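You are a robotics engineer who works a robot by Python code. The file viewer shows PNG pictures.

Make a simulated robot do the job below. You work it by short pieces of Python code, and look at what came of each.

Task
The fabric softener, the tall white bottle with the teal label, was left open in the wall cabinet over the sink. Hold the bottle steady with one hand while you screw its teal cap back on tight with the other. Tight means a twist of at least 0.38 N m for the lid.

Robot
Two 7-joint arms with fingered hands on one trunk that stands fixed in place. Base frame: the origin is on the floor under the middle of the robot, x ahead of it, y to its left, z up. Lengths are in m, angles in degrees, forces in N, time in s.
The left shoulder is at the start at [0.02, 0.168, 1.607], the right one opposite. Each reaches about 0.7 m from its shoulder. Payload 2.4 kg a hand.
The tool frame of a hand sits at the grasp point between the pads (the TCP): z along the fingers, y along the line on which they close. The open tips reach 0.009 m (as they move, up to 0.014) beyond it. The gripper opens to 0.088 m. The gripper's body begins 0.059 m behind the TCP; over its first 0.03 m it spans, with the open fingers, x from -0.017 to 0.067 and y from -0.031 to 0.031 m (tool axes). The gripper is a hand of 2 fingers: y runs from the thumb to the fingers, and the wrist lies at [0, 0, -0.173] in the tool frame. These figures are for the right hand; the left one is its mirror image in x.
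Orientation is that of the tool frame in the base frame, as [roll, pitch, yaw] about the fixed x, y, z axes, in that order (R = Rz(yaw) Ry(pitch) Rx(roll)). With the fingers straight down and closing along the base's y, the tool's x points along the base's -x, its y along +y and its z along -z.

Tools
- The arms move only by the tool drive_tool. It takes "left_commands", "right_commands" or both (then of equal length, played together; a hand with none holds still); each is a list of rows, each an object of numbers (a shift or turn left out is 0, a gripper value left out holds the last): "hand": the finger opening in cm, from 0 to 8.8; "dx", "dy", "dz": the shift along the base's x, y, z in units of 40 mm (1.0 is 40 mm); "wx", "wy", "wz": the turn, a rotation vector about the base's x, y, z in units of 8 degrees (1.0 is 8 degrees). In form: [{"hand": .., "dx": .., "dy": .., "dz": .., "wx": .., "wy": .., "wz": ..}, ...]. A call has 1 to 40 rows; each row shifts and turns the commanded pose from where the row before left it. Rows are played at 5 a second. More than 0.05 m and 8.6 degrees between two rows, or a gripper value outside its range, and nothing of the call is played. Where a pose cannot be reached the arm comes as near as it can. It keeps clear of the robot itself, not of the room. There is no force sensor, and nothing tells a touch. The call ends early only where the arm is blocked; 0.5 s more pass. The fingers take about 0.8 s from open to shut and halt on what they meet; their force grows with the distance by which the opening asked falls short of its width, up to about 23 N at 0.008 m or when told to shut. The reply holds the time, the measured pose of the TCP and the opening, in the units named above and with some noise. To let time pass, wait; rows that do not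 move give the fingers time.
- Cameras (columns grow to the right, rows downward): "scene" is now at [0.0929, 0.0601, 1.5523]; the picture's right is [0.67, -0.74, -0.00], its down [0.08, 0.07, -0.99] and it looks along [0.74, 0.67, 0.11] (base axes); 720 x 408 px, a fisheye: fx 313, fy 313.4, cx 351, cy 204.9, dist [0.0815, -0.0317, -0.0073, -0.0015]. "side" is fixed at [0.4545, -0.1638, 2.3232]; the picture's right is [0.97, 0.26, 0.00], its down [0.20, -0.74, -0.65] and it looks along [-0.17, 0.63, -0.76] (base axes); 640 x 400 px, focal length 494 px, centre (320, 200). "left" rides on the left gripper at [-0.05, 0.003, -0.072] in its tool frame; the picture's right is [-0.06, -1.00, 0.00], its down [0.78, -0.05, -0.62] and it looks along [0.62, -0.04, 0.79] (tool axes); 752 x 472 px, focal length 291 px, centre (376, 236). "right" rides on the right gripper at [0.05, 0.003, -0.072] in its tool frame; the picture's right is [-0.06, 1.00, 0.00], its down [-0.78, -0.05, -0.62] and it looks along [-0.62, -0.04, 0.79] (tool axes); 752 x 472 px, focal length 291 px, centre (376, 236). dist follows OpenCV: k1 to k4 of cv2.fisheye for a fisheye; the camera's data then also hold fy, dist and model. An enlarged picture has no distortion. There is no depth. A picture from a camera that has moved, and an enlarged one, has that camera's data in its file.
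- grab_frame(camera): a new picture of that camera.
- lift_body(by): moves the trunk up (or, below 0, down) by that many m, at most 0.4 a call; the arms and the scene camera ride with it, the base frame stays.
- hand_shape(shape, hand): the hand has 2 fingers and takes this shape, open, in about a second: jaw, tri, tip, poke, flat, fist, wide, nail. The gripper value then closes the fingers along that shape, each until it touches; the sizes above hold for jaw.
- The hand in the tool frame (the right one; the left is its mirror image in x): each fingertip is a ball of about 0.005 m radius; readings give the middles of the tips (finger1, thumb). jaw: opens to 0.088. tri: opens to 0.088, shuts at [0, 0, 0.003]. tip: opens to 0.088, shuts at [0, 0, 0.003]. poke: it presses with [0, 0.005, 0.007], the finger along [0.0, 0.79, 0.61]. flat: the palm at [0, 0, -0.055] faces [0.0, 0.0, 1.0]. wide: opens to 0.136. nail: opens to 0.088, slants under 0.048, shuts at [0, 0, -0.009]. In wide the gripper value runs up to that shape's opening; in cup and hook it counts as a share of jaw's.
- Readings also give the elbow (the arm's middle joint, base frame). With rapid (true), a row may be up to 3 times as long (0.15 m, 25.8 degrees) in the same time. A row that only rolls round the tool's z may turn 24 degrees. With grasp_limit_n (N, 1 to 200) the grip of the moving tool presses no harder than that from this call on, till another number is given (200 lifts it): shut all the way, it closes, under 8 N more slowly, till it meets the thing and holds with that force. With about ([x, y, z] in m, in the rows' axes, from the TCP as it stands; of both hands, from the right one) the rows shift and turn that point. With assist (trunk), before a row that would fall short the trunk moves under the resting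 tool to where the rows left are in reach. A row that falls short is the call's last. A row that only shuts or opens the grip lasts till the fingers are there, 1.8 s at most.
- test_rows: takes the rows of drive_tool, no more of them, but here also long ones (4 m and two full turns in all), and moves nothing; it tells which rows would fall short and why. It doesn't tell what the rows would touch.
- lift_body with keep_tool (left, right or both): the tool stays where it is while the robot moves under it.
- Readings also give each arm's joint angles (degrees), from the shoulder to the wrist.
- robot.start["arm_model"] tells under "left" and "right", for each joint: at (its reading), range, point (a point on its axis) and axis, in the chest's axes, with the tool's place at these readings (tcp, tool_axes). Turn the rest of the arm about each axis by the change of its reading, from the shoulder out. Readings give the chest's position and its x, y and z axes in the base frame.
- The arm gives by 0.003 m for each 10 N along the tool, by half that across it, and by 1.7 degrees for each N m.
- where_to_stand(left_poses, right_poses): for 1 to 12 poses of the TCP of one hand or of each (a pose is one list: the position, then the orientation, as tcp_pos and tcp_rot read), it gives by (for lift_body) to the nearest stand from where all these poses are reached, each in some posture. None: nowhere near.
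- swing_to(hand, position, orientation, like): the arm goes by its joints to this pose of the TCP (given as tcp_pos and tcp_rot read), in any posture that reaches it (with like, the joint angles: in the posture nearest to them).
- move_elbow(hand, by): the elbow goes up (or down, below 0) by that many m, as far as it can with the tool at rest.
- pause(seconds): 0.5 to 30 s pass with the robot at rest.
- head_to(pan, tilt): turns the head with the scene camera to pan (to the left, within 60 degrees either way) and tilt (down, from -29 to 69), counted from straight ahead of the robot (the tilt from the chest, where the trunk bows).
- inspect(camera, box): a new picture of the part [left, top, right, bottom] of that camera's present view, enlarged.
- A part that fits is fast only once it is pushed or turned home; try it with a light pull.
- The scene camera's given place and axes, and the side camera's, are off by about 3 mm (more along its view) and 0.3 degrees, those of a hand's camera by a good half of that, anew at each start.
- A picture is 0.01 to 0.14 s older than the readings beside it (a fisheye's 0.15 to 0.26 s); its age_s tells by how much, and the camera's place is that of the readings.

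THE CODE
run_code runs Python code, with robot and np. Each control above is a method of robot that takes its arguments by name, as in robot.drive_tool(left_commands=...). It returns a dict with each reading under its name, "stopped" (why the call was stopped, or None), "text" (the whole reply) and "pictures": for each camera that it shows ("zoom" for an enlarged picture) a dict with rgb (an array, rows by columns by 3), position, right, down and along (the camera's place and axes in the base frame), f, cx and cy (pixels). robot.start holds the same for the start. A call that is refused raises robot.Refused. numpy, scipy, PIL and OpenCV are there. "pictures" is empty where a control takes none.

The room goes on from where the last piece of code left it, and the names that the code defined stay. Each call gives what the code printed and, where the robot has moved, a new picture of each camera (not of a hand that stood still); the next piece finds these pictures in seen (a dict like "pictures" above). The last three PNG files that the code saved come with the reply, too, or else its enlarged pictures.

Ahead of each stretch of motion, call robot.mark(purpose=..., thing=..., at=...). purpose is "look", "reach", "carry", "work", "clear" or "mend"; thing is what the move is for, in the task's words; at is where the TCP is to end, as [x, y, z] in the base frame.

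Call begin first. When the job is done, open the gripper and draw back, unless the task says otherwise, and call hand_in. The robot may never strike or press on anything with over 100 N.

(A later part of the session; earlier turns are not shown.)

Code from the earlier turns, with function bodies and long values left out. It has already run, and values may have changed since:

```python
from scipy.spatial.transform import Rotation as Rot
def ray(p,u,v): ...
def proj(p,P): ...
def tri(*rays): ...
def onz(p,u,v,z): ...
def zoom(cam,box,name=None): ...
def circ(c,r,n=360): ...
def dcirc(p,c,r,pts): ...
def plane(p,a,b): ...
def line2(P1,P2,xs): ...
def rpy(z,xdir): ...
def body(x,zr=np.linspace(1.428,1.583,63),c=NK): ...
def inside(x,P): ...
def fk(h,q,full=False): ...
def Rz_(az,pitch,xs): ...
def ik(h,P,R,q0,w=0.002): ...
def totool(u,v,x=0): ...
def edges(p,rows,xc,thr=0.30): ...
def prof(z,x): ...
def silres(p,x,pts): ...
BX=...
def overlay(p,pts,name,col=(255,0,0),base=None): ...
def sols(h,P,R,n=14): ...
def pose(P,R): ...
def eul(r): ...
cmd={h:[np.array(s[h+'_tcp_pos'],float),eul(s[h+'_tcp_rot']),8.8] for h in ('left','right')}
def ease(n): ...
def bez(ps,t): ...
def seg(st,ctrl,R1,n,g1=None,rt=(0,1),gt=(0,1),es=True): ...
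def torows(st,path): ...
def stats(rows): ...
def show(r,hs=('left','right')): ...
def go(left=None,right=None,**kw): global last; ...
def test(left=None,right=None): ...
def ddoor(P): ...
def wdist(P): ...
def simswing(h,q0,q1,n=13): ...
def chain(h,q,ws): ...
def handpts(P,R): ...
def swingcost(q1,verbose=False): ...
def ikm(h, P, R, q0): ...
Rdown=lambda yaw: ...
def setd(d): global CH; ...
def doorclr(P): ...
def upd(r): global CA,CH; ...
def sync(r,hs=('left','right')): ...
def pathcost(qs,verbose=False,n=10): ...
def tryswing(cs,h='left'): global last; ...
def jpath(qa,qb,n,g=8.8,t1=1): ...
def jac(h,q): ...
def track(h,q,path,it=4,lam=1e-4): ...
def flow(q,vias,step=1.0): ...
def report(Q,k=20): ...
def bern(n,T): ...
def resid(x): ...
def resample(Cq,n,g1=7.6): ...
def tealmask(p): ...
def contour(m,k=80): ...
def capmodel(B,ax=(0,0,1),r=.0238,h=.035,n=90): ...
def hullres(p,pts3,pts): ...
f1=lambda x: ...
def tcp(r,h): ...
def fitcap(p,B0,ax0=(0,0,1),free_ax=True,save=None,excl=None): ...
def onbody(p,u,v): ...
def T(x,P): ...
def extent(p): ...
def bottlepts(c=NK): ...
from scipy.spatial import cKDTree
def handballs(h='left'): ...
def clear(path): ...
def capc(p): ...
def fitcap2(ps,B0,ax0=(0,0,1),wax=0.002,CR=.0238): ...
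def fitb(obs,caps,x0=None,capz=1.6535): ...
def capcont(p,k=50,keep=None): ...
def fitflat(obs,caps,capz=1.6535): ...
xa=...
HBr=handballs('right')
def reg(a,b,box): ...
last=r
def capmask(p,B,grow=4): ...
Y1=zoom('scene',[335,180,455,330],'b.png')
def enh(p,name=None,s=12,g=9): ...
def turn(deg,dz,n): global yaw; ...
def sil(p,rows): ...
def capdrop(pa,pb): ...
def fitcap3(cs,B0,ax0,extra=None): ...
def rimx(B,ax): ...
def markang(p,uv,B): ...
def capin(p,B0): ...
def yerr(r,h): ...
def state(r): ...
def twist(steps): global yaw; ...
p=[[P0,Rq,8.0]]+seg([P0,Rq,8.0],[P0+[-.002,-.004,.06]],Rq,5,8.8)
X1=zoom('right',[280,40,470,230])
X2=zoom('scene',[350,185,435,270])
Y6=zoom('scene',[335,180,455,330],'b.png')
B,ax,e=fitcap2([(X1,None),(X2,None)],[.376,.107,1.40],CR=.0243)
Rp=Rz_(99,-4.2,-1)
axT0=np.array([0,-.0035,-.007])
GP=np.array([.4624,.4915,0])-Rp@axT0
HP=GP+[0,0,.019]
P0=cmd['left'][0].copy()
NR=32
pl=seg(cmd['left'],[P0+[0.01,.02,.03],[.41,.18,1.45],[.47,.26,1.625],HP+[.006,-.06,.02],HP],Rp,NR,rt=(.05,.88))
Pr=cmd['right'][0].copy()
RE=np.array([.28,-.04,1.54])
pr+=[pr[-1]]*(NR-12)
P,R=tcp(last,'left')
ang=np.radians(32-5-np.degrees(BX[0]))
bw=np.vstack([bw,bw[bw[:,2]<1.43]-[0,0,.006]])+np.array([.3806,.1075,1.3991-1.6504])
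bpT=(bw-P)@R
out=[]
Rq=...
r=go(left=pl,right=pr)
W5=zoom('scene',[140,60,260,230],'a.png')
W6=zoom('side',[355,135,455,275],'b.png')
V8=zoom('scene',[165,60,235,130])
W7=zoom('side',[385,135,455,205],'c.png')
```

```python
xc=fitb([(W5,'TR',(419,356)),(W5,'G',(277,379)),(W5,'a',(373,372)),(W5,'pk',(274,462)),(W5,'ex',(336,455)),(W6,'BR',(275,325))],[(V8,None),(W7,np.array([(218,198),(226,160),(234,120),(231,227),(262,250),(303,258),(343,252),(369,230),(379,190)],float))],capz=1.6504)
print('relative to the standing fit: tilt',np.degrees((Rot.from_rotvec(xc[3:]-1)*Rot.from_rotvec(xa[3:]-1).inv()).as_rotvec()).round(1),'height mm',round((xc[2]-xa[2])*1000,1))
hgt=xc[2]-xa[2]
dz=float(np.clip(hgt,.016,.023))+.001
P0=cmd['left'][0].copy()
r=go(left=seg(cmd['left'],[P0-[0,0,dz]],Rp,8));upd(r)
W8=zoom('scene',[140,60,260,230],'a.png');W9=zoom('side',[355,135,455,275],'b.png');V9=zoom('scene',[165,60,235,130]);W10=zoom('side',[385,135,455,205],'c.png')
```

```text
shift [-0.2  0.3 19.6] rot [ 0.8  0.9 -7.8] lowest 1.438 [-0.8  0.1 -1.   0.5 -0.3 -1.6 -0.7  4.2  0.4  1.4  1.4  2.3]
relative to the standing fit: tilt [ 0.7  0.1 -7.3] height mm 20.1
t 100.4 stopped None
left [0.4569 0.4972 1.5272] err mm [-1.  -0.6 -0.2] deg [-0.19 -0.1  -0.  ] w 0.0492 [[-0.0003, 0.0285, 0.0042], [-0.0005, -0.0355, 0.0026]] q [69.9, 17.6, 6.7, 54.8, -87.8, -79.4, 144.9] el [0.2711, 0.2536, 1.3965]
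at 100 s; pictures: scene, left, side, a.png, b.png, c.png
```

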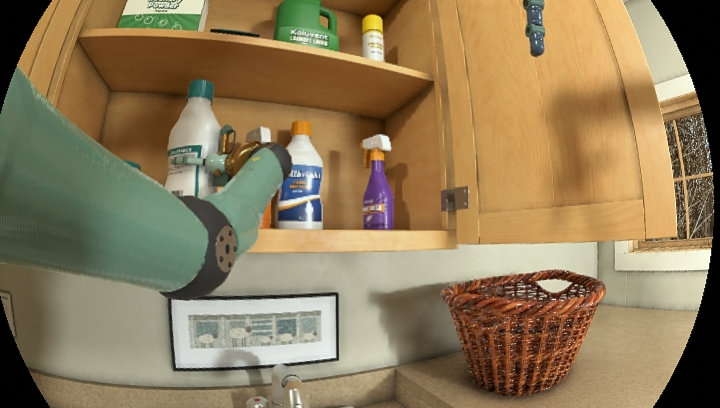

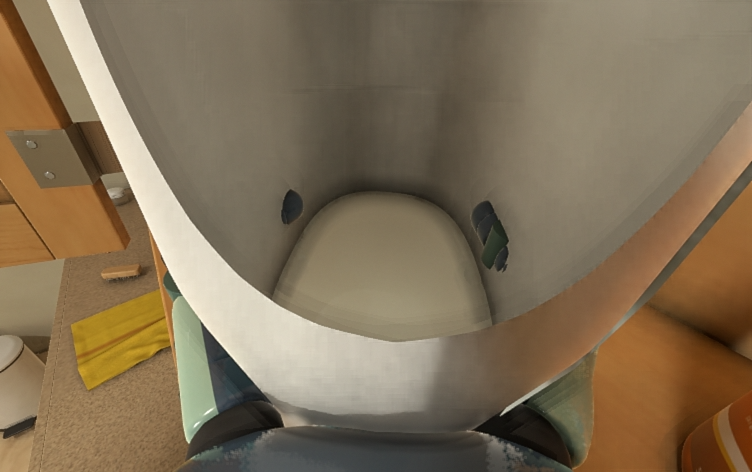

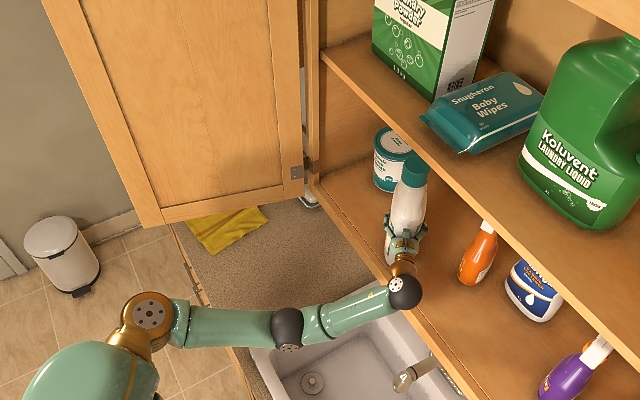

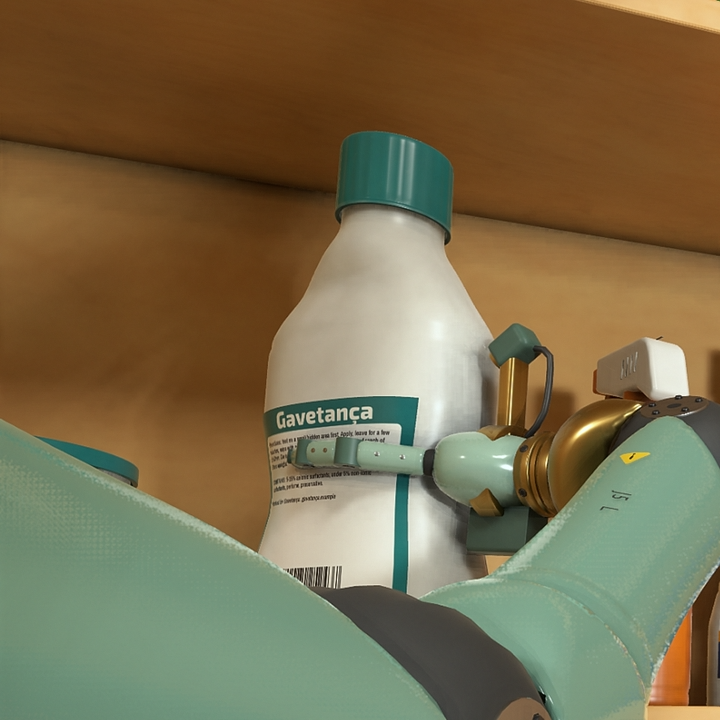

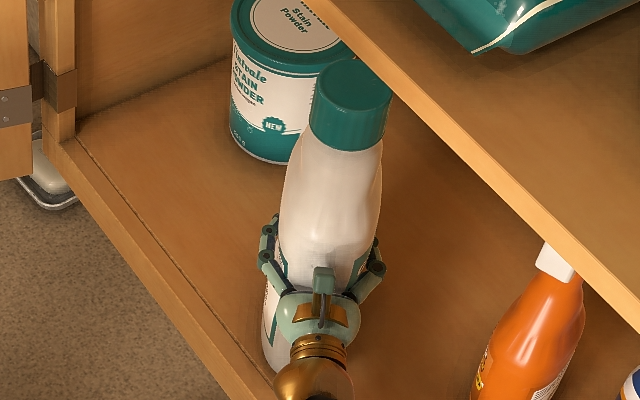

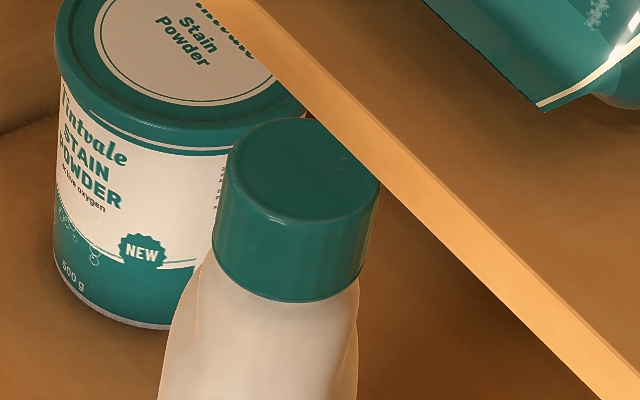

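```python
P0=cmd['left'][0]-[0,0,.0015]
r=go(left=[[P0,Rp,0.0]])
robot.mark(purpose='clear',thing='fabric softener bottle',at=[.44,.30,1.52])
r=go(left=[[P0,Rp,8.8]]);upd(r)
V10=zoom('scene',[165,60,235,130]);print('cap shift mm',(capc(V10)-capc(V9))/V9['f']*.62*1000)
W9=zoom('side',[370,205,440,275],'b.png')
```

```text
t 100.9 stopped None
left [0.4567 0.4972 1.5267] err mm [-1.2 -0.6  0.8] deg [-0.28 -0.19  0.09] w 0.0488 [[-0.0003, 0.0285, 0.0042], [-0.0005, -0.0355, 0.0026]] q [70.0, 17.7, 6.8, 54.5, -87.8, -79.4, 145.2] el [0.2711, 0.2536, 1.3965]
t 102.7 stopped None
left [0.4573 0.4962 1.5262] err mm [-0.6 -1.6  0.3] deg [-0.19 -0.05 -0.  ] w 0.0878 [[-0.0001, 0.0489, 0.0039], [0.0002, -0.05, 0.0038]] q [69.7, 17.7, 6.8, 54.7, -87.7, -79.4, 145.2] el [0.273, 0.2528, 1.3962]
cap shift mm [-2.22125856  1.9896743 ]
at 103 s; pictures: scene, left, side, b.png
```

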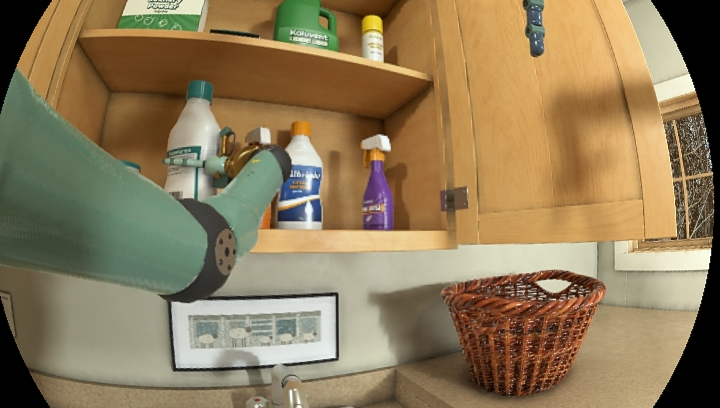

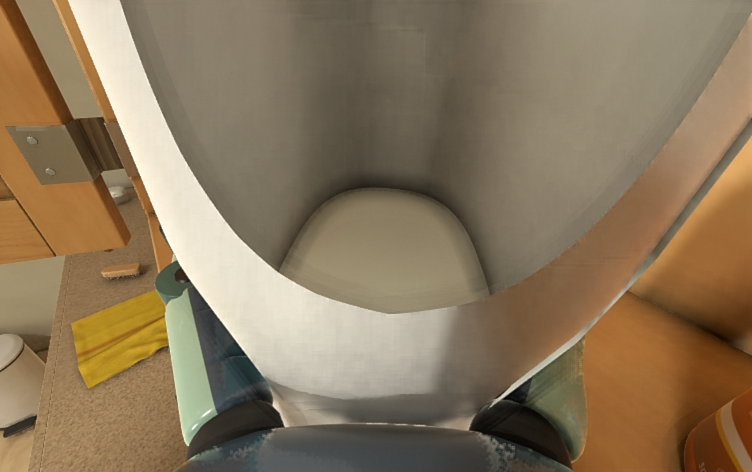

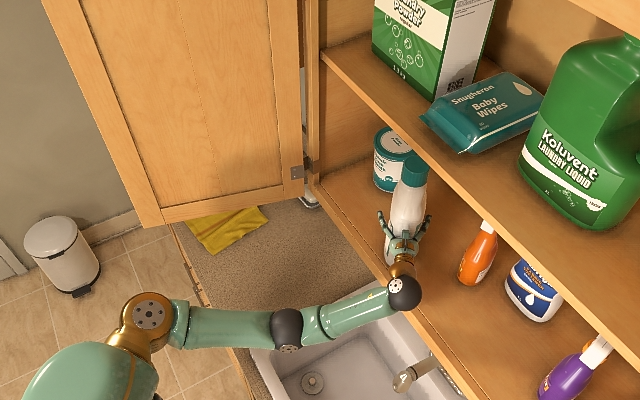

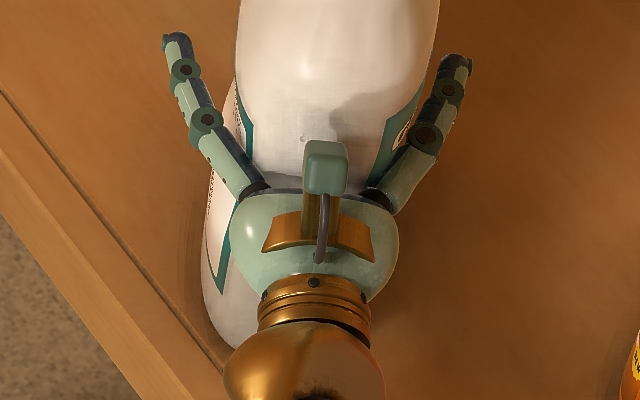

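```python
P0=cmd['left'][0].copy();d=np.array([np.cos(np.radians(96.5)),np.sin(np.radians(96.5)),0])
END=np.array([.45,.30,1.50])
robot.mark(purpose='clear',thing='fabric softener bottle',at=END.tolist())
p=seg(cmd['left'],[P0-d*.08,P0-d*.15,END],Rz_(80,-2,-1),14,rt=(.5,1))
BT=cKDTree(bottlepts(np.array([.4622,.4925,1.655])));print(clear(p))
_=test(p)
r=go(left=p);upd(r)
F1=zoom('scene',[140,60,260,240],'a.png');F2=zoom('side',[340,110,620,400],'b.png');F3=zoom('scene',[165,60,235,130],'c.png')
print('cap shift mm',(capc(F3)-capc(V10))/V9['f']*.62*1000)
```

```text
[0.001, 0.005, 0.01, 0.016, 0.023, 0.035, 0.05, 0.069, 0.087, 0.103, 0.114, 0.122, 0.128, 0.132]
(14, np.float64(0.02), np.float64(3.72))
every row is in reach
left fingertips at the last pose, as now bent (base frame): [[0.402, 0.312, 1.5], [0.499, 0.293, 1.5]]
t 106.4 stopped None
left [0.4489 0.2988 1.5015] err mm [-1.1 -1.2  1.5] deg [-0.14 -0.17  0.1 ] w 0.0878 [[-0.0001, 0.0489, 0.0039], [-0.0003, -0.0496, 0.0037]] q [50.9, -3.7, -4.2, 93.4, -87.0, -86.6, 126.2] el [0.246, 0.1494, 1.3097]
cap shift mm [-0.38074084  1.35748832]
at 106 s; pictures: scene, left, side, a.png, b.png, c.png
```

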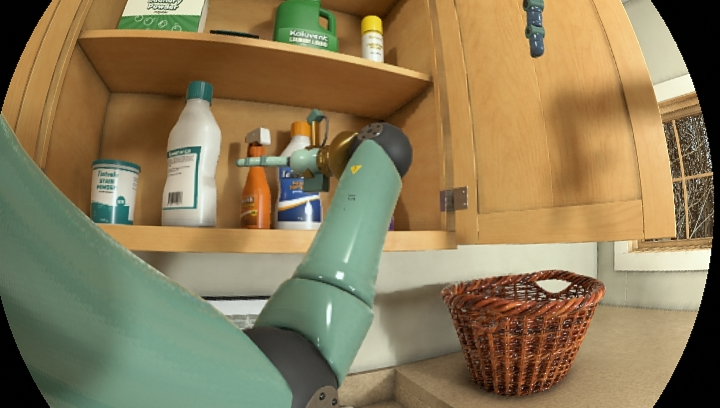

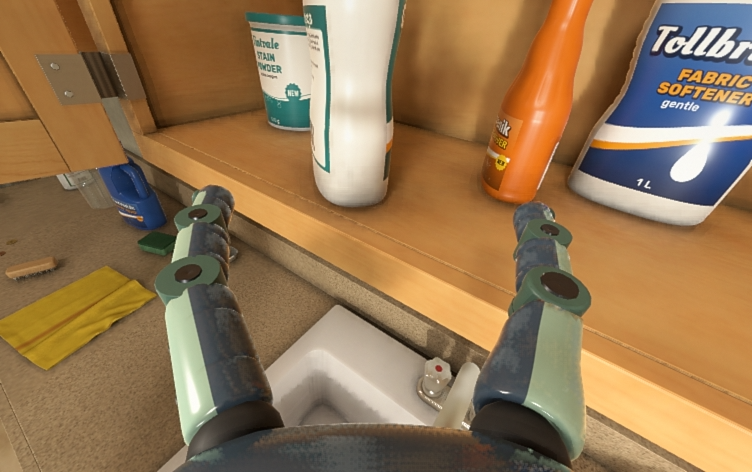

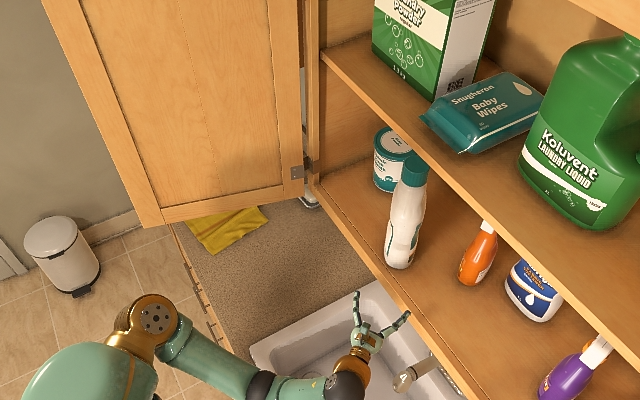

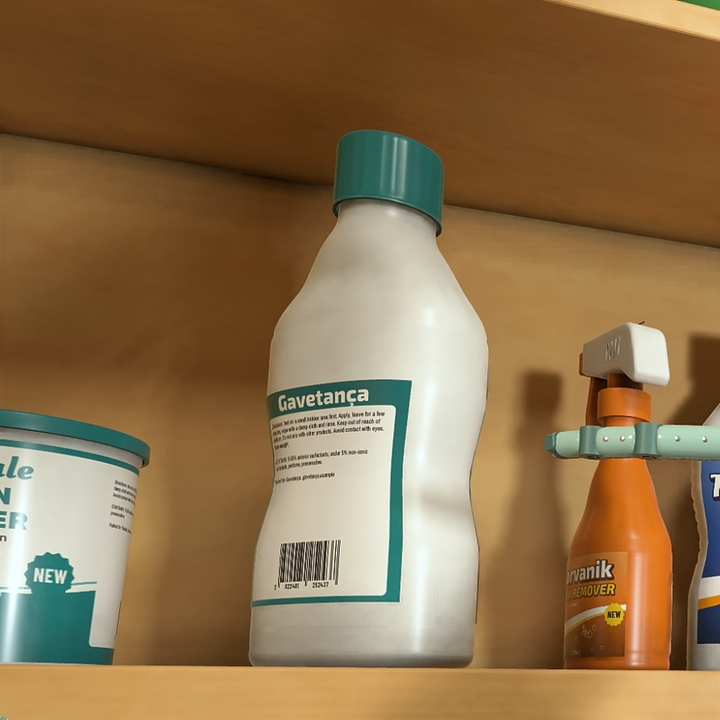

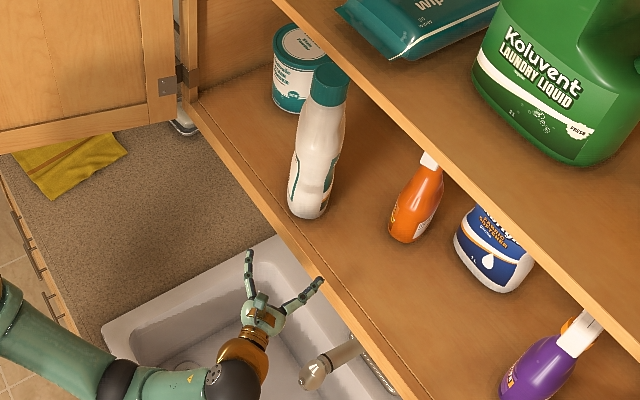

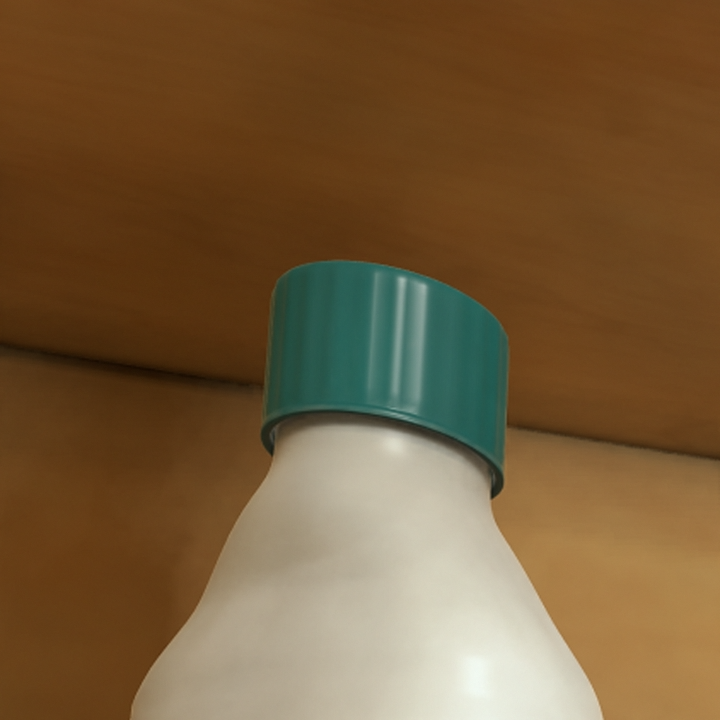

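Request:
hand_in()

```text
Handed in.
```

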